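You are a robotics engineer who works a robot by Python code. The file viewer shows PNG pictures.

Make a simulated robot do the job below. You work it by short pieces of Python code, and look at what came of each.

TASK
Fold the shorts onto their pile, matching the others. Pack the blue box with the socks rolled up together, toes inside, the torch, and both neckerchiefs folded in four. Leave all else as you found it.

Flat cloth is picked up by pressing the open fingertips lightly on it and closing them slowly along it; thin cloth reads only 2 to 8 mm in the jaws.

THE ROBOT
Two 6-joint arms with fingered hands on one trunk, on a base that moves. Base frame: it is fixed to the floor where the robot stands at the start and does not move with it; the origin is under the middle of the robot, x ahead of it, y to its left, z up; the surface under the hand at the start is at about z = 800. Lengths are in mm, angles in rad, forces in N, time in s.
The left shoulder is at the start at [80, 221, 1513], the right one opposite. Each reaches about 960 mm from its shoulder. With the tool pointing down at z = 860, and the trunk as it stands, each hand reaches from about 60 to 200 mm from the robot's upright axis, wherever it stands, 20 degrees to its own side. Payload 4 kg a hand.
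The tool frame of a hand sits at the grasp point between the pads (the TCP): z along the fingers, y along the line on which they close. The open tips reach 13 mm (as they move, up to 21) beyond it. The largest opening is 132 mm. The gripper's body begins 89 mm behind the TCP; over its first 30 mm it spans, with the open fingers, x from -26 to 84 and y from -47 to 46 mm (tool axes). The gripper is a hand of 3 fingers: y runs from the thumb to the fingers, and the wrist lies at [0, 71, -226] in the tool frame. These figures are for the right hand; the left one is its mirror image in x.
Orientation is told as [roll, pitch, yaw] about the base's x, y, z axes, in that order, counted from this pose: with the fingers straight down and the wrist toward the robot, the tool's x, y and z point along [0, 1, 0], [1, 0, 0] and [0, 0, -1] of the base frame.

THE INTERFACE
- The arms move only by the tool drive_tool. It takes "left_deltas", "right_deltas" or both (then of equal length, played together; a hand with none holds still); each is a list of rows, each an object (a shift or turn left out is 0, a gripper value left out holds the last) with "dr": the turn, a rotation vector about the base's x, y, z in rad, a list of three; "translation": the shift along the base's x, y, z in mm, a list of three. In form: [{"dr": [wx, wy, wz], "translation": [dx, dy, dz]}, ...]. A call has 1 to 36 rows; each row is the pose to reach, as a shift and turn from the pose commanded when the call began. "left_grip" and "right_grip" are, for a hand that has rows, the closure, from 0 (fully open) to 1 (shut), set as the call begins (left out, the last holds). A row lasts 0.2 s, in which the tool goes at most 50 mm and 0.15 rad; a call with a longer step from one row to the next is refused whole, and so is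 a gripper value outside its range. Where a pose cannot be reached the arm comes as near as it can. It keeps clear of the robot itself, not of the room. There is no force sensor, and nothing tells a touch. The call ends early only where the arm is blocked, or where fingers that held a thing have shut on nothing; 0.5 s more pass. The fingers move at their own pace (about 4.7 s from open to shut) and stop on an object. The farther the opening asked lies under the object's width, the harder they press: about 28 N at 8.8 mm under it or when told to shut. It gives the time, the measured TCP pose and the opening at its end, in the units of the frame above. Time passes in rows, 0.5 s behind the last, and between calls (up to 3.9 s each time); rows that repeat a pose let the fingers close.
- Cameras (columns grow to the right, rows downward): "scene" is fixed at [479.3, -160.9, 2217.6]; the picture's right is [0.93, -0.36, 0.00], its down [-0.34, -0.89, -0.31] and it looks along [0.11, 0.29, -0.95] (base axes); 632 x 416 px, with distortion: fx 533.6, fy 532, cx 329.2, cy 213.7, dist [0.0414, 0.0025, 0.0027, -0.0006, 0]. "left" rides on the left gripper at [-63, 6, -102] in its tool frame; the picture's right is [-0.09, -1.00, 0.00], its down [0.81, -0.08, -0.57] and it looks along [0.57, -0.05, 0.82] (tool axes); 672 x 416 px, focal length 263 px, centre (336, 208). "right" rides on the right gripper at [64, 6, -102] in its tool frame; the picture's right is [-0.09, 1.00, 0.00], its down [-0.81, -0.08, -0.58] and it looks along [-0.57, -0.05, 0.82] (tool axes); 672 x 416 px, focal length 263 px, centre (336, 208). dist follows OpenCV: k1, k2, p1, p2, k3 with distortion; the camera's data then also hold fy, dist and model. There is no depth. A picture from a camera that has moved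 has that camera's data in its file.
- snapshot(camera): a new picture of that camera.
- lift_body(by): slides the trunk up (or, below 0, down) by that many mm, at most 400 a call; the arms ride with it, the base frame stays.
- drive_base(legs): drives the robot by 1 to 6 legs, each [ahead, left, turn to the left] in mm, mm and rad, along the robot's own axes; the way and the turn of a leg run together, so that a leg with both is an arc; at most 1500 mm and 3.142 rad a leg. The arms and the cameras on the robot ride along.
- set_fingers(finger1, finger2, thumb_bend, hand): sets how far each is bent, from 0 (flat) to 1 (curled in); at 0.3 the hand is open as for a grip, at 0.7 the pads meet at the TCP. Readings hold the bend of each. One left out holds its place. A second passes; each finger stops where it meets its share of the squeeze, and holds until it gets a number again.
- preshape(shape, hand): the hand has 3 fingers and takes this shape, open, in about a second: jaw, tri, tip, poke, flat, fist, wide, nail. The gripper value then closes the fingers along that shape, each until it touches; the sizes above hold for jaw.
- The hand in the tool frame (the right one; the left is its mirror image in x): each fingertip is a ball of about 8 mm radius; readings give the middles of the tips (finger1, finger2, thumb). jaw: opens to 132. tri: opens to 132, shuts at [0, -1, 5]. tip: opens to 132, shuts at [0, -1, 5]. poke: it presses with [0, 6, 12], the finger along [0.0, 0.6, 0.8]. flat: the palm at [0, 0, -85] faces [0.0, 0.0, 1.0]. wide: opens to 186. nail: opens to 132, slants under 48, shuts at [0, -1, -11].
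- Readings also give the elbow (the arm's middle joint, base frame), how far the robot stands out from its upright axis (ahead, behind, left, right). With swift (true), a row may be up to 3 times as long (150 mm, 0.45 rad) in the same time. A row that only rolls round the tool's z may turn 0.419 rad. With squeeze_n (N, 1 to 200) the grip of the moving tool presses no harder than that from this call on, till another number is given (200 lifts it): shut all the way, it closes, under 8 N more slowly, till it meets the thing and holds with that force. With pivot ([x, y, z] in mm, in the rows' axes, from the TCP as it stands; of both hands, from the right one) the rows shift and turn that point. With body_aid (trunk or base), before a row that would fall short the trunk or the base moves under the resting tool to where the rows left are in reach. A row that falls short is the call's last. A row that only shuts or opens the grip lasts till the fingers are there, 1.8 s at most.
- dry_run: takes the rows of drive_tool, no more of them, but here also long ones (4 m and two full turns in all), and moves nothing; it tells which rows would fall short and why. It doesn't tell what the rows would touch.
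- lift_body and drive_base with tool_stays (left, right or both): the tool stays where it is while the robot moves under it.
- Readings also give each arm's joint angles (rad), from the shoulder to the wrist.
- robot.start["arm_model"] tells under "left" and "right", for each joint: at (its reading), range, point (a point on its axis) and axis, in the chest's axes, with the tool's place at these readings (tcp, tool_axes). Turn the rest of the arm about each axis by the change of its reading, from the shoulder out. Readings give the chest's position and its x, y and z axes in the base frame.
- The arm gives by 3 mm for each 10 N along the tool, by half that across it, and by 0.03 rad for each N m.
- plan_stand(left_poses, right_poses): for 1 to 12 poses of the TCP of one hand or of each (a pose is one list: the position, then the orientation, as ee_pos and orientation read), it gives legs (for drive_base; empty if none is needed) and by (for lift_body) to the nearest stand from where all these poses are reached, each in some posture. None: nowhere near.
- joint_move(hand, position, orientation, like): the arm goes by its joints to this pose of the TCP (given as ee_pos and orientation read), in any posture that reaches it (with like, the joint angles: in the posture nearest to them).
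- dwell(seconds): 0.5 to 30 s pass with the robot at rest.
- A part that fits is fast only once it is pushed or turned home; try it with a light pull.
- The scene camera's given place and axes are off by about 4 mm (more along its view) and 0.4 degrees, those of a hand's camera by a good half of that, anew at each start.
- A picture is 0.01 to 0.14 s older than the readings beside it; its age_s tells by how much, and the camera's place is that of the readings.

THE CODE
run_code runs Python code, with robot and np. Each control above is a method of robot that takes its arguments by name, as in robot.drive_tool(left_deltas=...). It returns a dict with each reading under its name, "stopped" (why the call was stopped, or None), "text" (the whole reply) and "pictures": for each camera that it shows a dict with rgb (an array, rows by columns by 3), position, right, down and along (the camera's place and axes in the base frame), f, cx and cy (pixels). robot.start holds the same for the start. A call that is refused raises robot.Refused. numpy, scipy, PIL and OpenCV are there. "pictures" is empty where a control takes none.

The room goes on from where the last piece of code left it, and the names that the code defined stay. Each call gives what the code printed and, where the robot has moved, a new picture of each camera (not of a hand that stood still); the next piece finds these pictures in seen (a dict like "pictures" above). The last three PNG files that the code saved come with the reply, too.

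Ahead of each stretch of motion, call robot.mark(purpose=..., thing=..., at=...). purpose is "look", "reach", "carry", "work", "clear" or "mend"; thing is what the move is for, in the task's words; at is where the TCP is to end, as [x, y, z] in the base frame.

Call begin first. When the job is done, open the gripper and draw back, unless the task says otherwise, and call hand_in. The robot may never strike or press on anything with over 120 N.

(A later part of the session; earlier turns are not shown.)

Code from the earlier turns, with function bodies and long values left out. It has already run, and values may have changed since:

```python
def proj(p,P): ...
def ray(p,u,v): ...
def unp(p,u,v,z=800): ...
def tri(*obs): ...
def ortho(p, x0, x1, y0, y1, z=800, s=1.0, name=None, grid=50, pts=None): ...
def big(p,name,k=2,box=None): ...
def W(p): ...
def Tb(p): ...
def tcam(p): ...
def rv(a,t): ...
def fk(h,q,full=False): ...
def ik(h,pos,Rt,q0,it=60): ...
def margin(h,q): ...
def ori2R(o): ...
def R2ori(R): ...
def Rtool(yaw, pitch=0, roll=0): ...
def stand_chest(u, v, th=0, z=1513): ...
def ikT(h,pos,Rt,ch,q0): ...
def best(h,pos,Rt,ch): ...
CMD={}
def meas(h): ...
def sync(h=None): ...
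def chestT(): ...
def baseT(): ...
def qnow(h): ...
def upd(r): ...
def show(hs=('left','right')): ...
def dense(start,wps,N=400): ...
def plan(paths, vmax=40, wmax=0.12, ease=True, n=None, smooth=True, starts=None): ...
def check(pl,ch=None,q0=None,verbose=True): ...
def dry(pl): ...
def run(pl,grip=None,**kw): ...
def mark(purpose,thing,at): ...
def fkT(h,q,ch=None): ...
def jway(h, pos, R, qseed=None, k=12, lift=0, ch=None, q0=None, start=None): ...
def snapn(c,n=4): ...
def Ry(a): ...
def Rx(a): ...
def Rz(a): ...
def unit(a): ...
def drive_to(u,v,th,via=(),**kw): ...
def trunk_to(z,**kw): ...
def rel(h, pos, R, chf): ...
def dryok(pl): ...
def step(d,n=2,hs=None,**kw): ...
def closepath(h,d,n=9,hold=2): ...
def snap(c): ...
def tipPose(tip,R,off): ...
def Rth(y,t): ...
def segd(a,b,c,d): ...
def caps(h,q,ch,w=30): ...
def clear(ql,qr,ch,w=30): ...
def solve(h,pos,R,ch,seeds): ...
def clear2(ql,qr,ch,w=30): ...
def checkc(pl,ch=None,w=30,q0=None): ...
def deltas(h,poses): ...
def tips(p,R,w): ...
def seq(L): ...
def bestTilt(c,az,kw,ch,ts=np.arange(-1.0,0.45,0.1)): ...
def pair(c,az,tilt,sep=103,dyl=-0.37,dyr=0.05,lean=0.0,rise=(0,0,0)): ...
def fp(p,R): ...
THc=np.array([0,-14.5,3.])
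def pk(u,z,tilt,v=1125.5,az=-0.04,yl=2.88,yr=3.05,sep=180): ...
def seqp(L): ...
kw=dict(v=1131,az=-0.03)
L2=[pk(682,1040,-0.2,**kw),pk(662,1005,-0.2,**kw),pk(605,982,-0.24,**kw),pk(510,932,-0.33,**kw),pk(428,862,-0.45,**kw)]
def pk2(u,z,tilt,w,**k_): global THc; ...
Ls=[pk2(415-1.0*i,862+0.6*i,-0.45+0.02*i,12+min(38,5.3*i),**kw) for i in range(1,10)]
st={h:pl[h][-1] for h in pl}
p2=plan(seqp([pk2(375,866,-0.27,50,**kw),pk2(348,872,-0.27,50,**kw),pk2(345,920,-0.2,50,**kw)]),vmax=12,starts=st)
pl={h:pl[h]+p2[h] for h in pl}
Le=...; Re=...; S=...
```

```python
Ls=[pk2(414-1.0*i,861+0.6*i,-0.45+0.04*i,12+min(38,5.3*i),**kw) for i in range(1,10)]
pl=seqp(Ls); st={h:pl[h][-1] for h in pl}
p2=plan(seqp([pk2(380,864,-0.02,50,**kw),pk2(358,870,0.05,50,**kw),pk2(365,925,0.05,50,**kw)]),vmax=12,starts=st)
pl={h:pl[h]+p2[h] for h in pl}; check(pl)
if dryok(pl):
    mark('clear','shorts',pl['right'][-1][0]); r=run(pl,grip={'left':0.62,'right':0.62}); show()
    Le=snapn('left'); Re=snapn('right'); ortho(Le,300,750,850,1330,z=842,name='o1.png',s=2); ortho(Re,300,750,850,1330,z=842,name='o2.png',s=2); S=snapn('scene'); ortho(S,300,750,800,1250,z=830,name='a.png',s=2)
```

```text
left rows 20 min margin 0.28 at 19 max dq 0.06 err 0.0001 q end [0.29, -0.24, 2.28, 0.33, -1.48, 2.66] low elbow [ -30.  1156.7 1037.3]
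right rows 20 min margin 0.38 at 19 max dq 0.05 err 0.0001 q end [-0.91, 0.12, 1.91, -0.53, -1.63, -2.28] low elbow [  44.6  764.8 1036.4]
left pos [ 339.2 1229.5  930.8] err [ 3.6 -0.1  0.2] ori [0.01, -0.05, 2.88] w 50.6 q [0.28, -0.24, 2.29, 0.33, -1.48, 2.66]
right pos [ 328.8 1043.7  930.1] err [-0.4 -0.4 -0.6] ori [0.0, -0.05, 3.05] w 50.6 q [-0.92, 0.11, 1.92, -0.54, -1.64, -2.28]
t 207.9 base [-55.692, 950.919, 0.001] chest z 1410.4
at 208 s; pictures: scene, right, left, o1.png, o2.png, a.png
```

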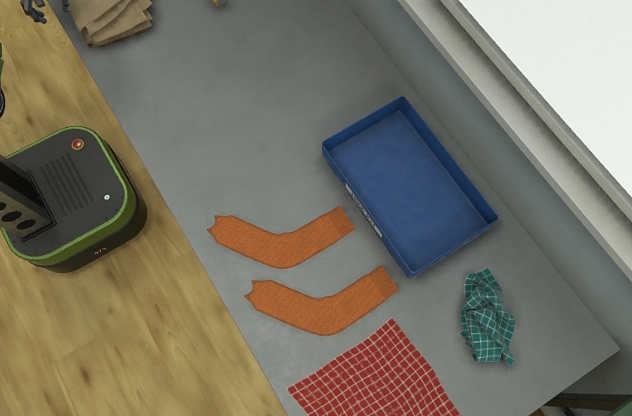

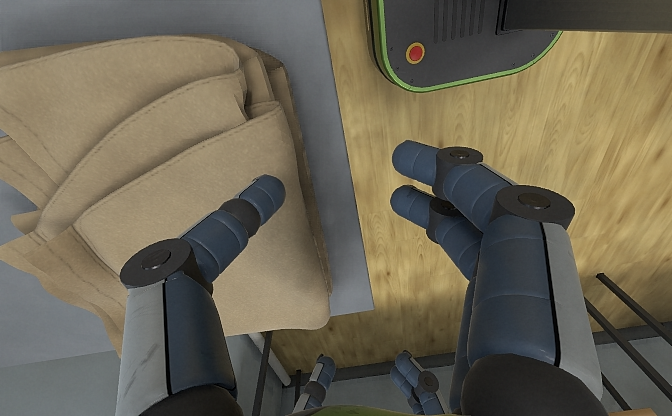

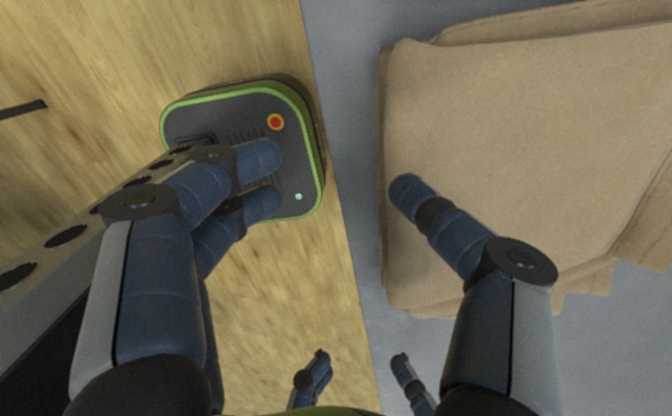

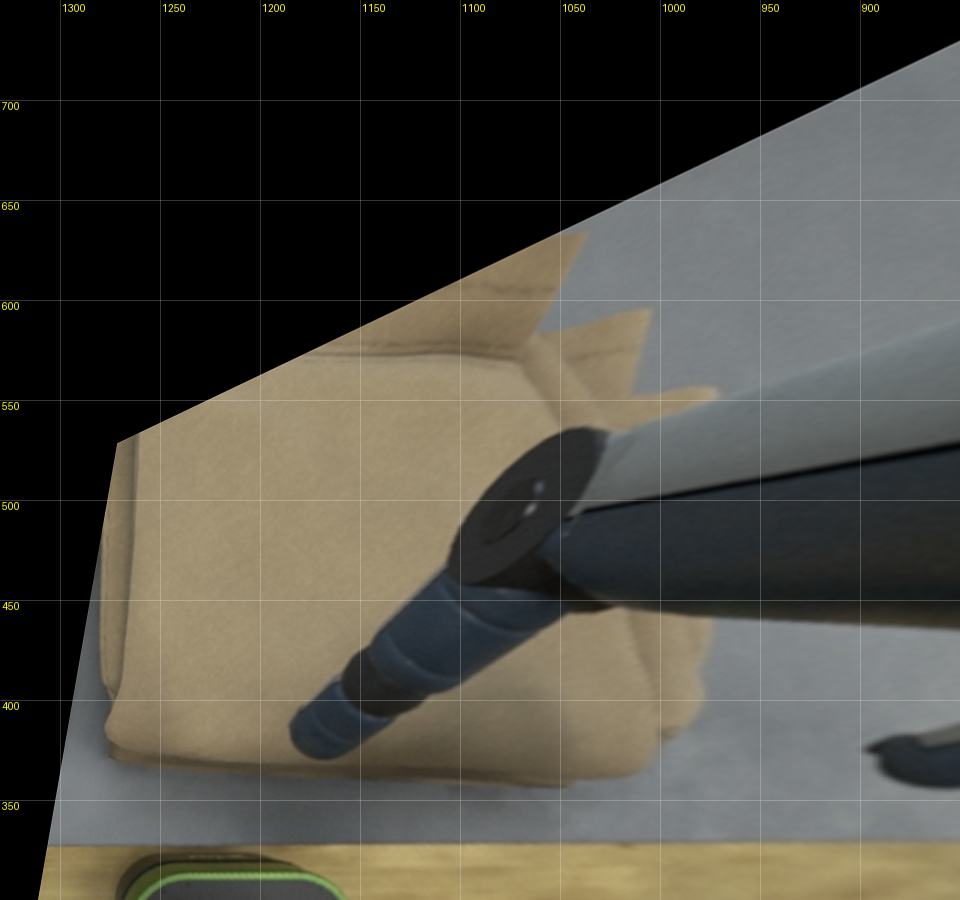

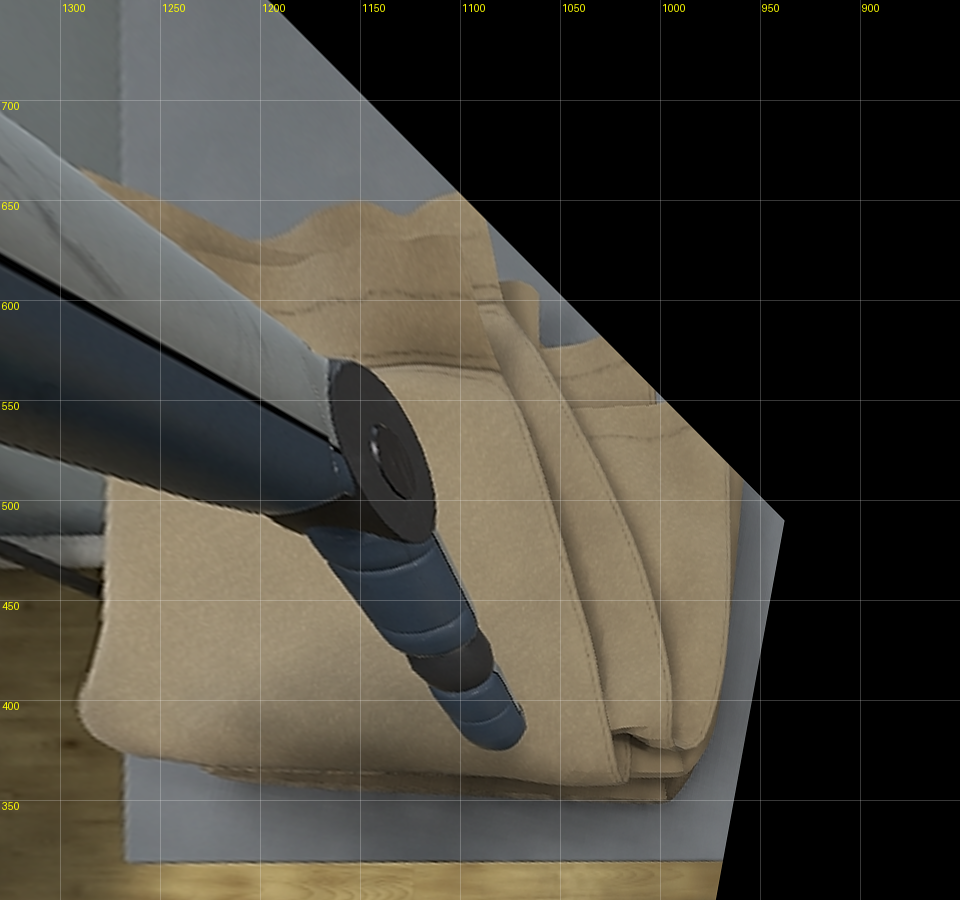

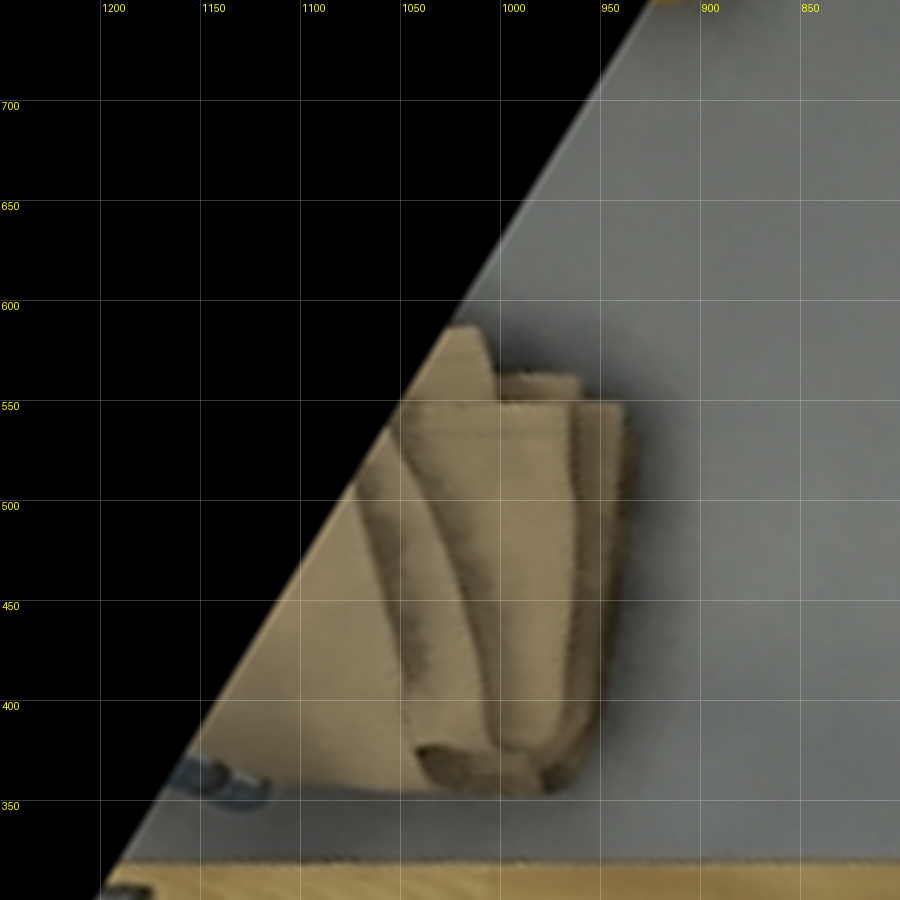

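```python
big(Le,'o1.png',3,(330,0,672,340)); big(Re,'o2.png',3,(0,20,340,360))
print('hem corner',tri((Le,609,295),(S,*proj(S,[587,1012,830]))))
print('fold right top',tri((Re,249,105),(S,*proj(S,[376,1042,830]))))
print('seam right',tri((Le,606,255),(Re,73,229)))
print('fold left',tri((Le,397,41),(Re,322,328)))
```

```text
hem corner (array([ 590.4, 1005.6,  841.7]), [7.138199022907317, 1.7981923169171836])
fold right top (array([ 375.6, 1012.6,  859.9]), [3.272255435148072, 0.6805622362102364])
seam right (array([ 558.8, 1080.4,  850. ]), [3.0811432534159158, 3.246510331374503])
fold left (array([ 382.7, 1277.1,  850.2]), [4.164869664403977, 1.9490022415160768])
at 208 s; pictures: o1.png, o2.png
```

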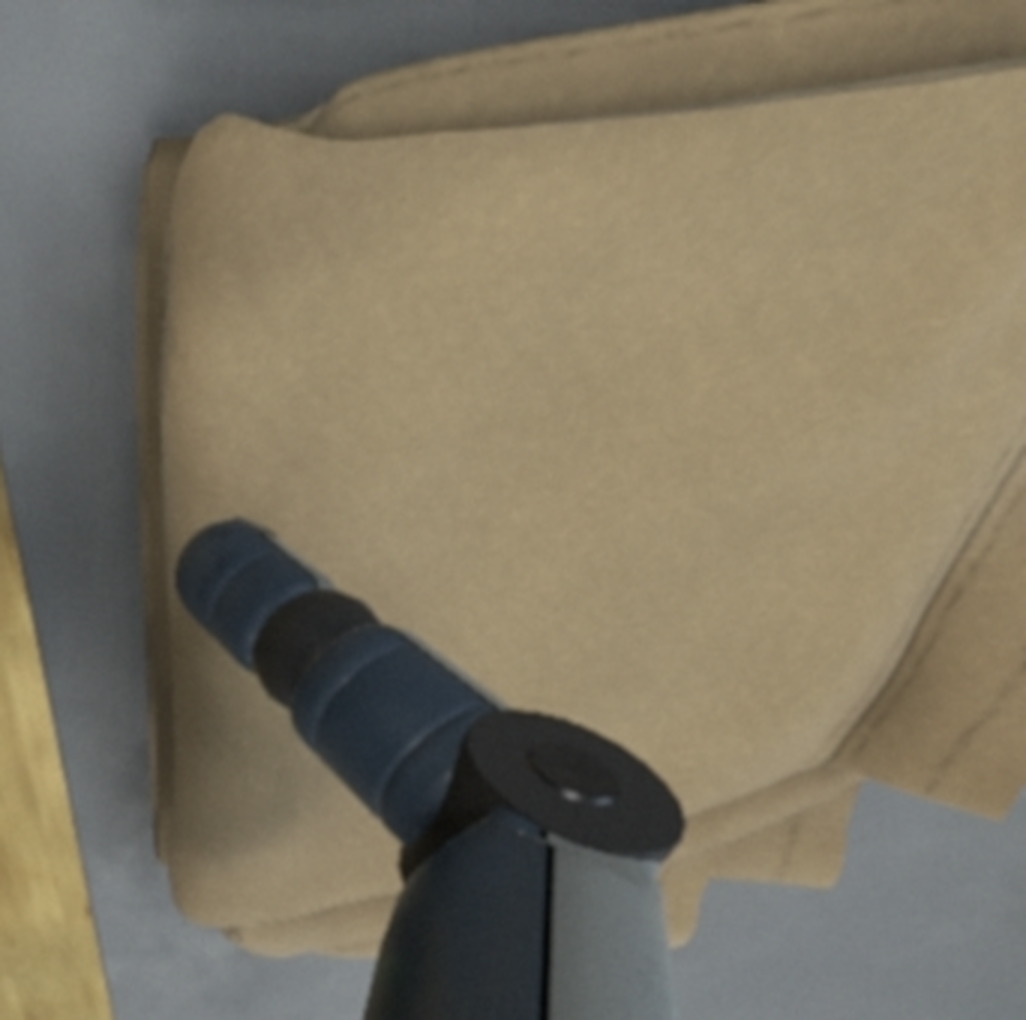

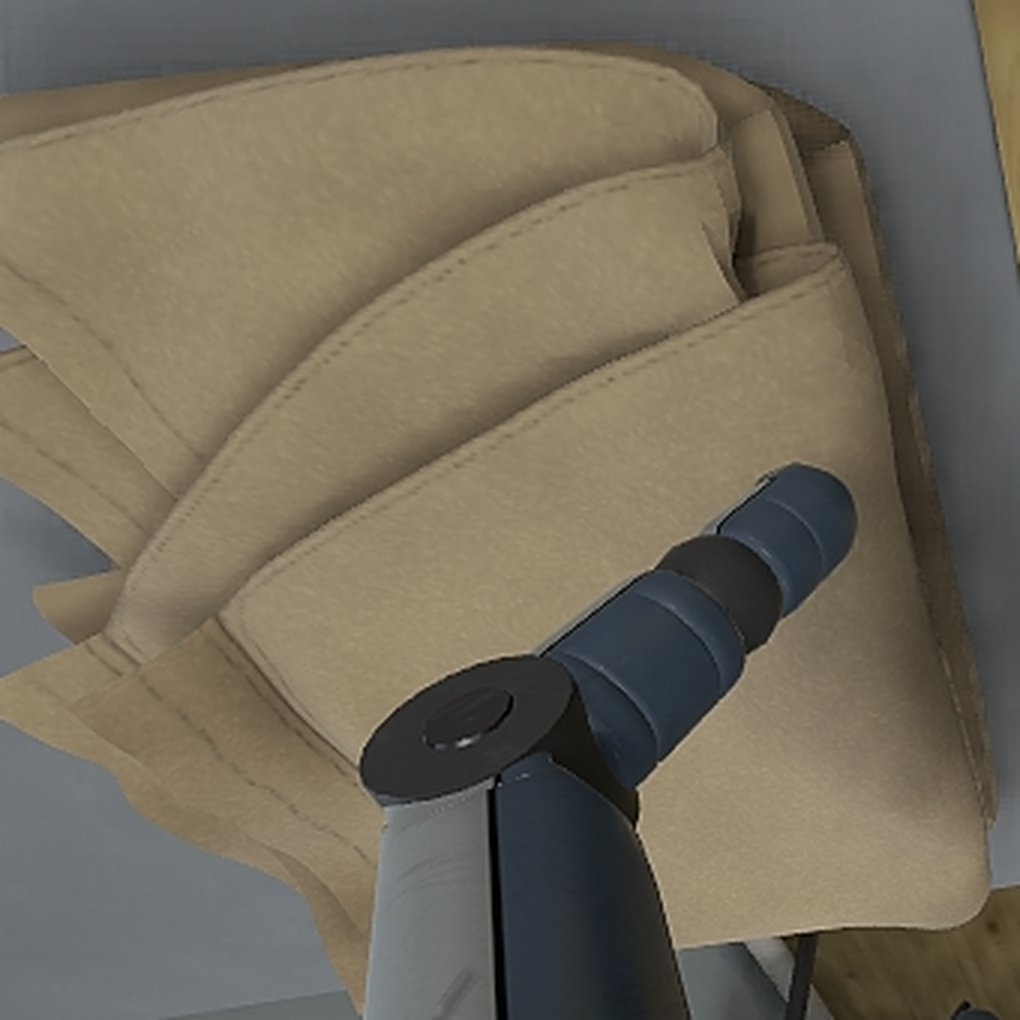

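```python
FG=np.array([0,32.5,5.3])
RLs=Ry(-0.1)@Rtool(2.75); RRs=Ry(-0.1)@Rtool(3.05)
def fp(p,R): return tipPose(p,R,FG)
wl=[fp([470,1232,930],RLs),fp([585,1228,895],RLs),fp([604,1228,848],RLs)]
wr=[fp([460,1075,930],RRs),fp([582,1112,895],RRs),fp([600,1115,848],RRs)]
pl=plan({'left':wl,'right':wr},vmax=25); check(pl); checkc(pl,w=50)
if dryok(pl):
    mark('work','shorts',wr[-1][0]); r=run(pl); show()
    wl=[fp([602,1232,890],RLs),([520,1270,1030],Rtool(2.6))]; wr=[fp([598,1108,890],RRs),([520,980,1030],Rtool(2.9))]
    pl=plan({'left':wl,'right':wr},vmax=35); check(pl)
    if dryok(pl):
        mark('clear','shorts',wr[-1][0]); r=run(pl,grip={'left':0.3,'right':0.3}); show()
        Le=snapn('left'); Re=snapn('right'); ortho(Le,300,750,850,1330,z=842,name='o1.png',s=2); ortho(Re,300,750,850,1330,z=842,name='o2.png',s=2)
```

```text
left rows 16 min margin 0.30 at 0 max dq 0.11 err 0.0000 q end [0.13, 0.42, 1.24, 0.42, -0.97, 2.49] low elbow [  12.2 1169.6 1033.8]
right rows 16 min margin 0.10 at 14 max dq 0.39 err 0.0467 q end [-0.64, 1.02, 0.14, -0.82, -0.68, -1.89] low elbow [  75.5  798.3 1044.4]
clear (1, 'wrist', 'wrist', 13)
right hand would fall short: row 16 (row 16: the arm is stretched; short by 7.0 mm and 0.0 rad; the last pose is in reach with the trunk moved by -150.0 mm; with body_aid the robot looks for a place from which the rows are in reach)
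left fingertips at the last pose, as now bent (base frame): [[353.0, 1335.0, 850.0], [349.0, 1312.0, 849.0], [416.0, 1311.0, 856.0]]
right fingertips at the last pose, as now bent (base frame): [[367.0, 1199.0, 848.0], [364.0, 1223.0, 849.0], [432.0, 1218.0, 856.0]]
at 208 s; pictures: scene
```

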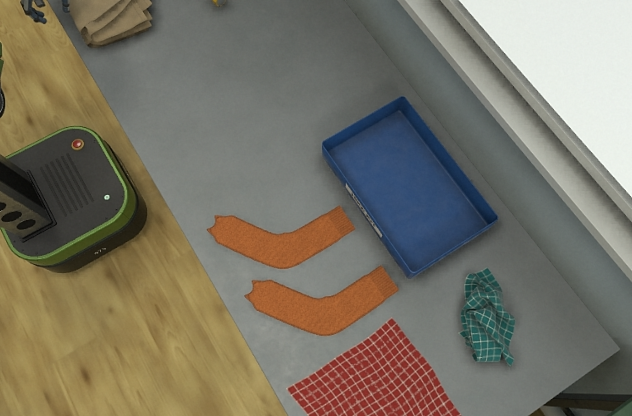

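```python
RLs=Rtool(2.7); RRs=Rtool(3.05); TT=np.array([0,-33.7,4.3])
def tp_(p,R): return tipPose(p,R,TT)
wl=[tp_([500,1228,930],RLs),tp_([590,1222,895],RLs),tp_([604,1222,849],RLs)]
wr=[tp_([490,1075,930],RRs),tp_([588,1108,895],RRs),tp_([602,1110,849],RRs)]
pl=plan({'left':wl,'right':wr},vmax=25); check(pl); checkc(pl,w=50)
if dryok(pl):
    mark('work','shorts',wr[-1][0]); r=run(pl); show()
    wl=[tp_([602,1226,890],RLs),([500,1270,1030],Rtool(2.6))]; wr=[tp_([598,1104,890],RRs),([500,980,1030],Rtool(2.9))]
    pl=plan({'left':wl,'right':wr},vmax=35); check(pl)
    if dryok(pl):
        mark('clear','shorts',wr[-1][0]); r=run(pl,grip={'left':0.3,'right':0.3}); show()
        Le=snapn('left'); Re=snapn('right'); ortho(Le,300,750,850,1330,z=842,name='o1.png',s=2); ortho(Re,300,750,850,1330,z=842,name='o2.png',s=2)
```

```text
left rows 14 min margin 0.30 at 0 max dq 0.09 err 0.0000 q end [0.19, 0.32, 1.39, 0.43, -1.16, 2.45] low elbow [  20.5 1171.6 1033.8]
right rows 14 min margin 0.39 at 0 max dq 0.15 err 0.0001 q end [-0.68, 0.75, 0.69, -0.57, -0.98, -2.15] low elbow [  75.9  798.9 1044.6]
clear (24, 'wrist', 'wrist', 11)
left pos [ 576.7 1235.7  854.5] err [ 3.2 -0.7  1.2] ori [-0.0, -0.0, 2.7] w 50.4 q [0.19, 0.32, 1.41, 0.42, -1.17, 2.45]
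right pos [ 568.  1112.7  854.5] err [-0.5 -0.3  1.2] ori [0.0, -0.01, 3.05] w 50.8 q [-0.69, 0.72, 0.76, -0.56, -1.01, -2.18]
t 211.1 base [-55.79, 950.939, 0.001] chest z 1410.4
left rows 9 min margin 0.27 at 8 max dq 0.09 err 0.0000 q end [0.31, 0.32, 1.95, 0.51, -1.74, 2.51] low elbow [ 166.1 1218.5 1066. ]
right rows 9 min margin 0.34 at 8 max dq 0.16 err 0.0002 q end [-0.58, 0.43, 1.77, -0.49, -1.67, -2.51] low elbow [ 180.7  833.7 1085.5]
left pos [ 503.8 1268.5 1031.3] err [ 3.8 -1.5  1.3] ori [-0.01, -0.0, 2.6] w 93.1 q [0.3, 0.31, 1.96, 0.5, -1.74, 2.52]
right pos [ 499.   979.5 1031. ] err [-1.  -0.5  1. ] ori [0.0, 0.0, 2.9] w 93.0 q [-0.58, 0.42, 1.8, -0.5, -1.68, -2.51]
t 214.1 base [-55.692, 950.919, 0.001] chest z 1410.3
at 214 s; pictures: scene, right, left, o1.png, o2.png
```

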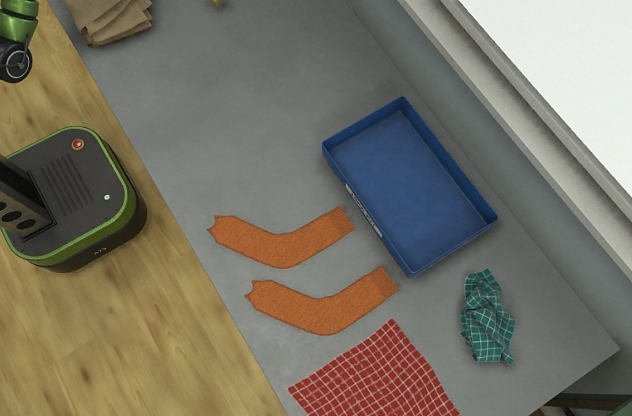

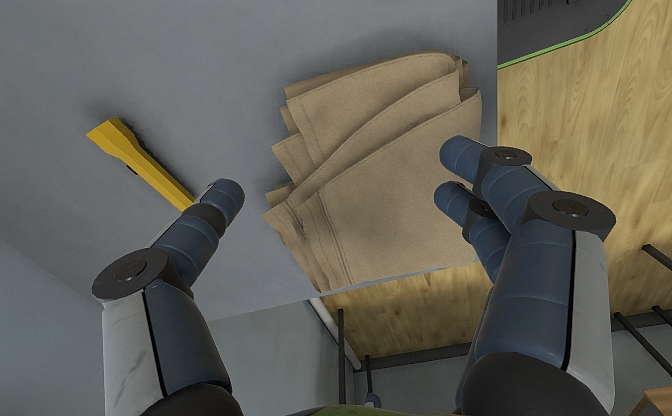

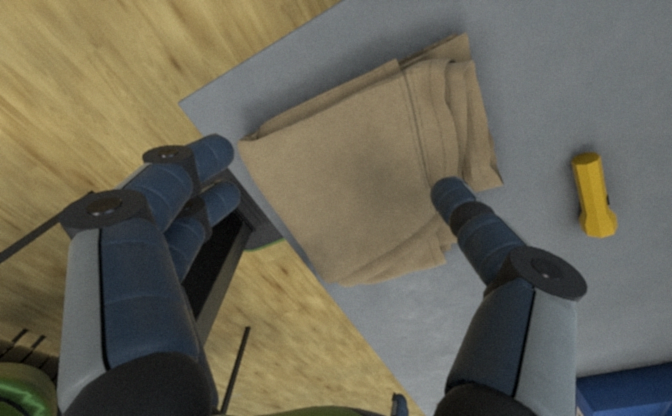

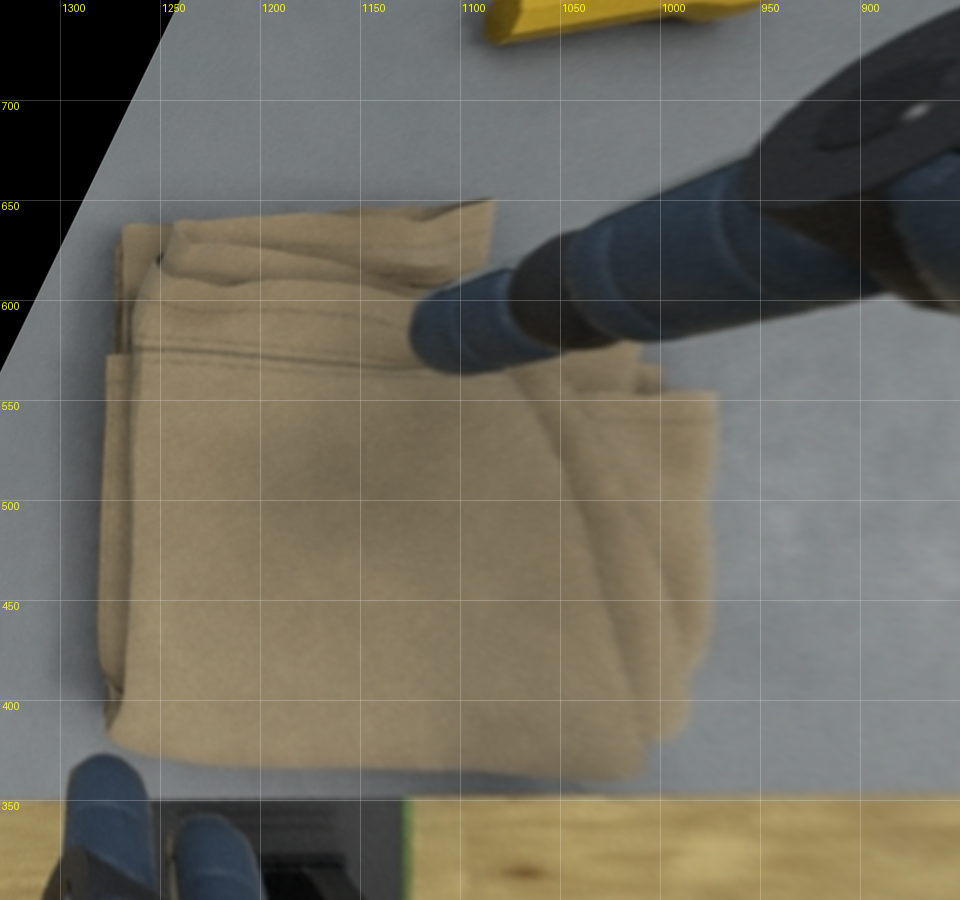

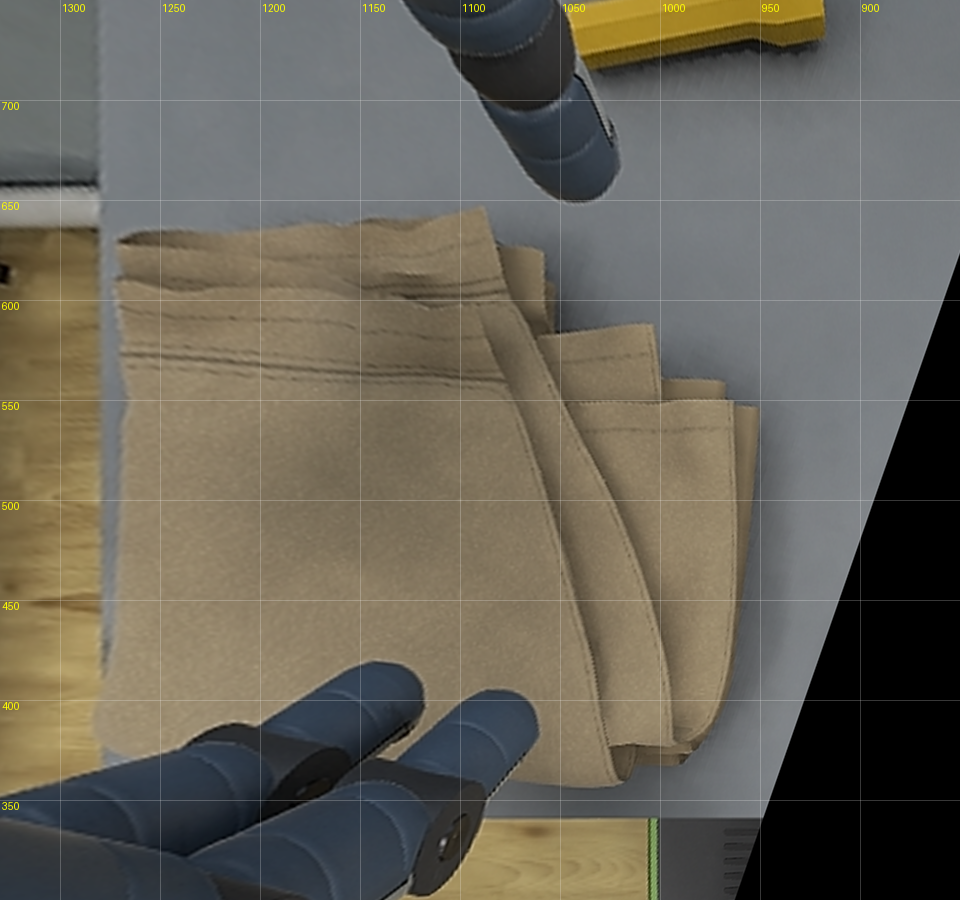

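```python
mark('reach','socks',[678,-99,900])
r=drive_to(10,20,0); snap('scene'); sync(); show()
S=snapn('scene'); ortho(S,330,800,-220,360,z=802,name='o1.png',s=2.2)
```

```text
left pos [ 570.2  337.3 1031.2] err [0. 0. 0.] ori [-0.0, -0.0, 2.59] w 93.1 q [0.3, 0.31, 1.96, 0.51, -1.74, 2.52]
right pos [ 564.6   48.3 1030.5] err [0. 0. 0.] ori [0.0, 0.0, 2.89] w 93.0 q [-0.58, 0.42, 1.8, -0.5, -1.68, -2.51]
t 219.4 base [9.842, 21.371, 0.0] chest z 1410.3
at 219 s; pictures: scene, right, left, o1.png
```

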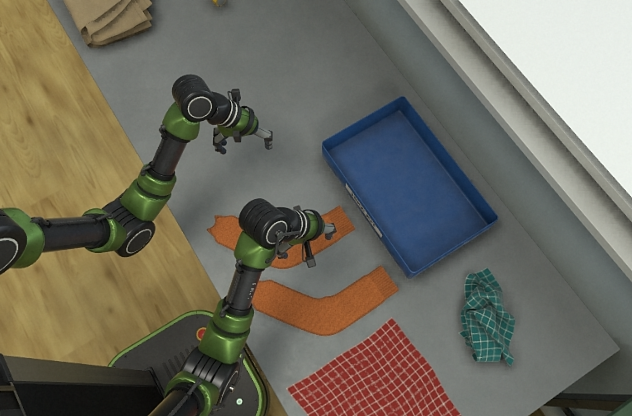

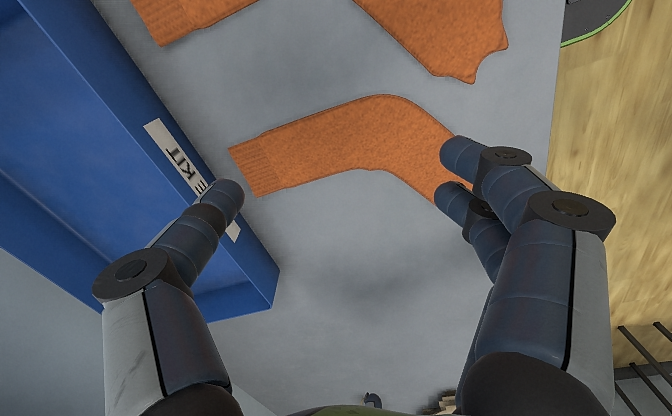

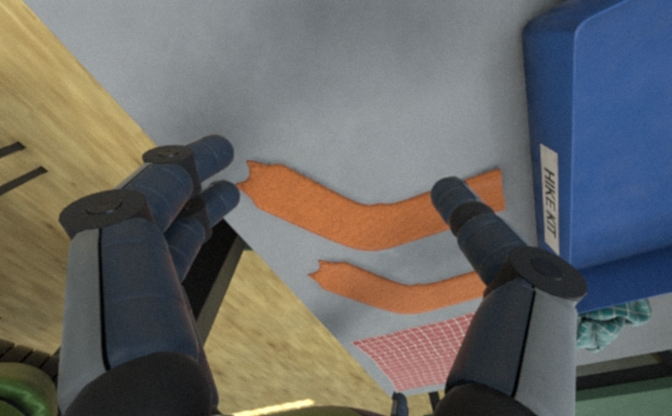

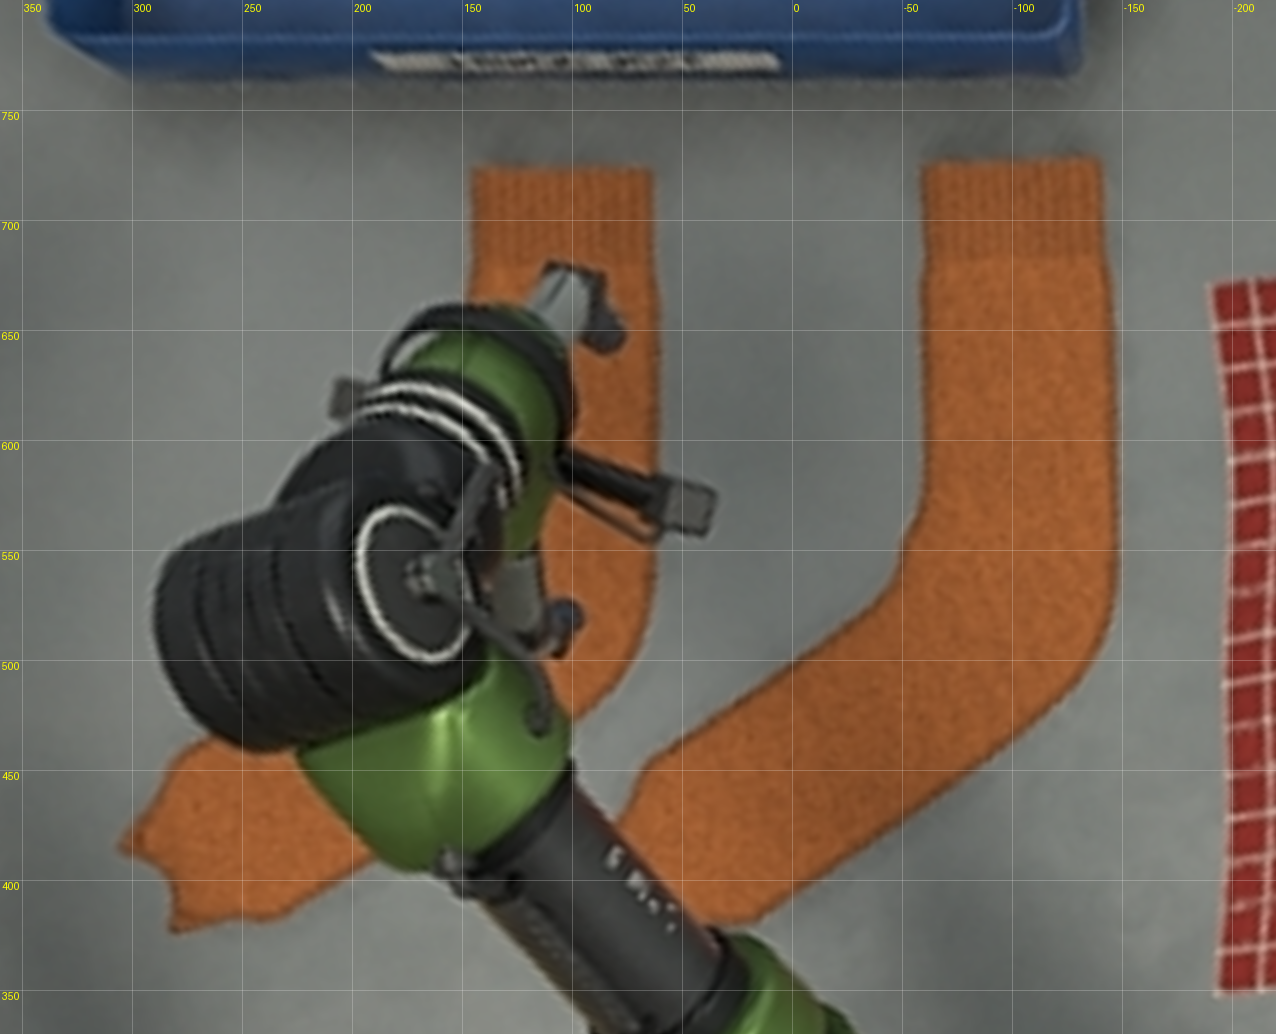

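```python
RT_=Rtool(2.13); RC_=Rtool(2.95)
gT=np.array([423,33,0.]); gC=np.array([674,-99,0.])
wl=[([470,150,930],Rtool(2.3)),(gT+[0,0,850],RT_),(gT+[0,0,821],RT_)]
wr=[([630,-60,930],RC_),(gC+[0,0,850],RC_),(gC+[0,0,821],RC_)]
pl=plan({'left':wl,'right':wr},vmax=32); q=check(pl); checkc(pl,w=50)
if dryok(pl):
    mark('reach','socks',gC+[0,0,816]); r=run(pl,grip={'left':0.635,'right':0.635}); show()
    r=step({'left':[0,0,-5],'right':[0,0,-5]}); show()
```

```text
left rows 15 min margin 0.27 at 0 max dq 0.08 err 0.0000 q end [-0.46, -0.13, 1.85, 0.38, -1.13, 2.54] low elbow [  88.2  242.4 1033.6]
right rows 15 min margin 0.32 at 11 max dq 0.09 err 0.0000 q end [-0.22, 0.42, 1.15, -0.32, -0.94, -2.63] low elbow [ 240.5 -143.2 1071.4]
clear (91, 'hand', 'fore', 12)
left pos [423.5  33.6 821.1] err [0.5 0.6 0.1] ori [-0.0, 0.0, 2.13] w 48.4 q [-0.47, -0.14, 1.86, 0.38, -1.12, 2.54]
right pos [675.  -98.8 821. ] err [1.  0.2 0. ] ori [-0.0, 0.0, 2.95] w 48.4 q [-0.22, 0.41, 1.17, -0.32, -0.95, -2.63]
t 223.7 base [9.842, 21.371, 0.0] chest z 1410.3
left pos [423.4  34.  816.3] err [0.4 1.  0.3] ori [-0.0, 0.0, 2.13] w 48.4 q [-0.46, -0.14, 1.85, 0.38, -1.11, 2.53]
right pos [674.6 -98.7 816.2] err [0.6 0.3 0.2] ori [-0.0, 0.0, 2.95] w 48.4 q [-0.22, 0.41, 1.16, -0.32, -0.93, -2.62]
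t 224.9 base [9.842, 21.371, 0.0] chest z 1410.3
at 225 s; pictures: scene, right, left
```

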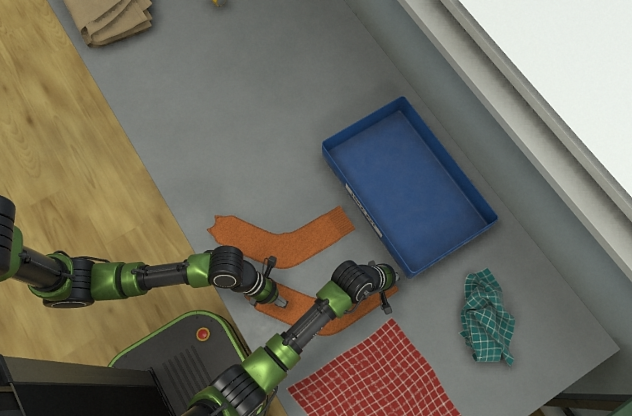

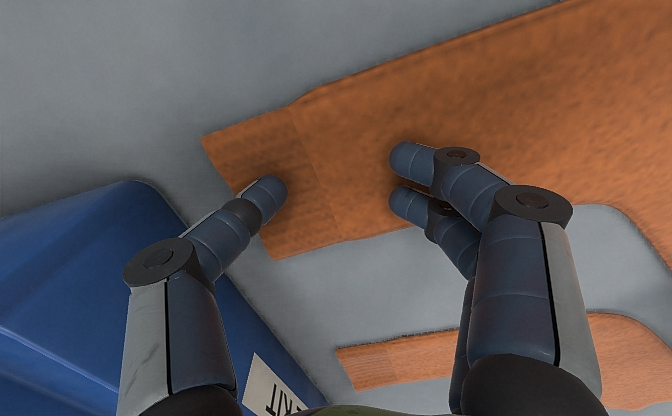

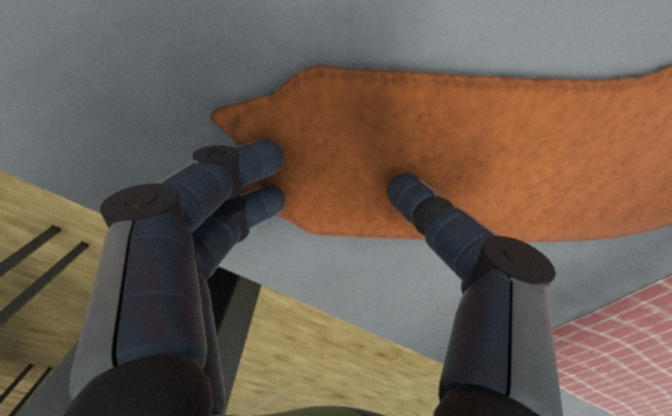

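```python
p=snap('scene'); show()
print(CMD)
big(p,'s.png',2)
big(snap('left'),'l.png',1.5); big(snap('right'),'r.png',1.5)
```

```text
left pos [423.4  34.  816.3] err [0.4 1.  0.3] ori [-0.0, 0.0, 2.13] w 48.4 q [-0.46, -0.14, 1.85, 0.38, -1.11, 2.53]
right pos [674.6 -98.7 816.2] err [0.6 0.3 0.2] ori [-0.0, 0.0, 2.95] w 48.4 q [-0.22, 0.41, 1.16, -0.32, -0.93, -2.62]
t 224.9 base [9.842, 21.371, 0.0] chest z 1410.3
{'left': (array([423.,  33., 816.]), array([[-0.8, -0.5,  0. ],
       [-0.5,  0.8,  0. ],
       [-0. ,  0. , -1. ]])), 'right': (array([674., -99., 816.]), array([[-0.2, -1. ,  0. ],
       [-1. ,  0.2,  0. ],
       [-0. ,  0. , -1. ]]))}
at 225 s; pictures: s.png, l.png, r.png
```

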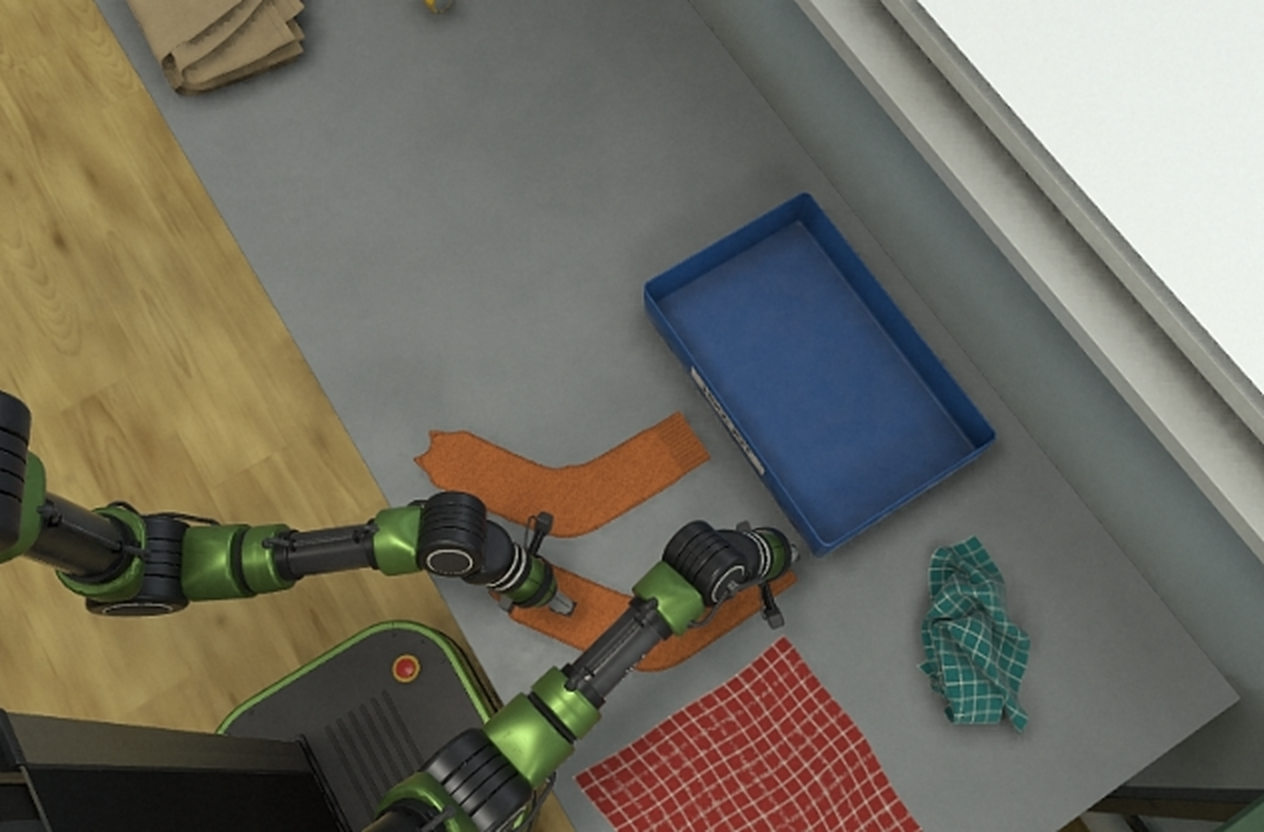

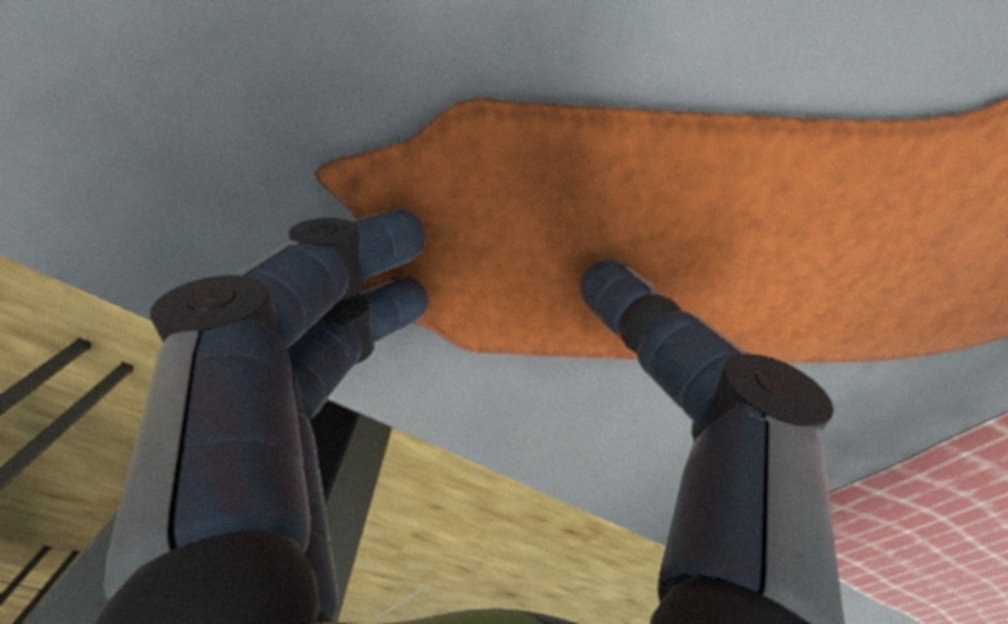

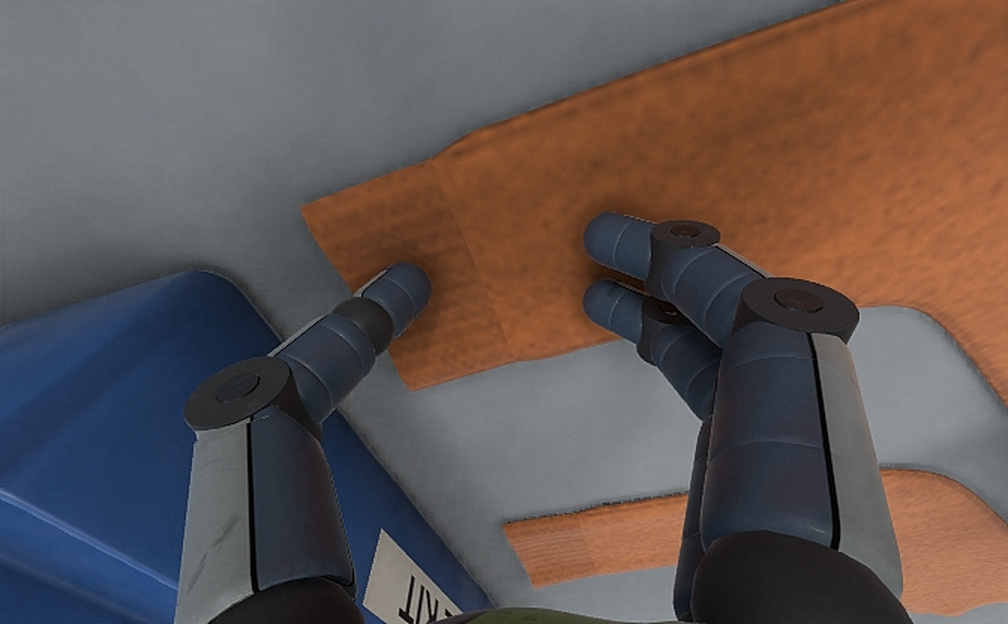

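```python
mark('reach','socks',[423,33,813.5])
step({'left':[0,0,-2.7],'right':[0,0,-2.7]},n=1); show()
```

```text
left pos [423.5  33.4 815.7] err [0.5 0.4 2.4] ori [-0.0, 0.0, 2.13] w 48.4 q [-0.47, -0.14, 1.84, 0.38, -1.1, 2.53]
right pos [674.9 -98.9 815.7] err [0.9 0.1 2.4] ori [-0.0, 0.0, 2.95] w 47.8 q [-0.22, 0.41, 1.15, -0.32, -0.93, -2.62]
t 225.7 base [9.842, 21.371, 0.0] chest z 1410.4
at 226 s; pictures: scene
```

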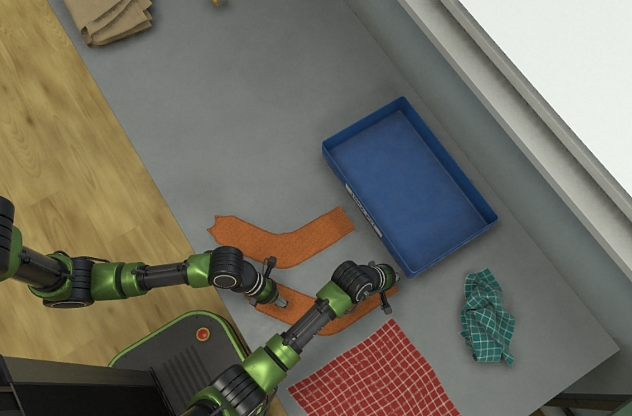

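```python
dl=np.r_[-unit(2.13)[:2]*19,0.5]; dr=np.r_[unit(2.95)[:2]*19,0.5]
r=run({'left':closepath('left',dl,n=8,hold=2),'right':closepath('right',dr,n=8,hold=2)},grip={'left':1,'right':1}); show()
big(snap('left'),'l.png',1.5); big(snap('right'),'r.png',1.5)
```

```text
left pos [433.3  17.5 816.7] err [0.2 0.6 2.9] ori [-0.0, 0.01, 2.13] w 0.0 q [-0.49, -0.1, 1.8, 0.36, -1.1, 2.56]
right pos [655.3 -95.1 816.8] err [-0.1  0.3  3. ] ori [-0.0, 0.0, 2.95] w 0.0 q [-0.24, 0.36, 1.24, -0.33, -0.96, -2.62]
t 228.3 base [9.842, 21.371, 0.0] chest z 1410.3
at 229 s; pictures: scene, right, left, l.png, r.png
```

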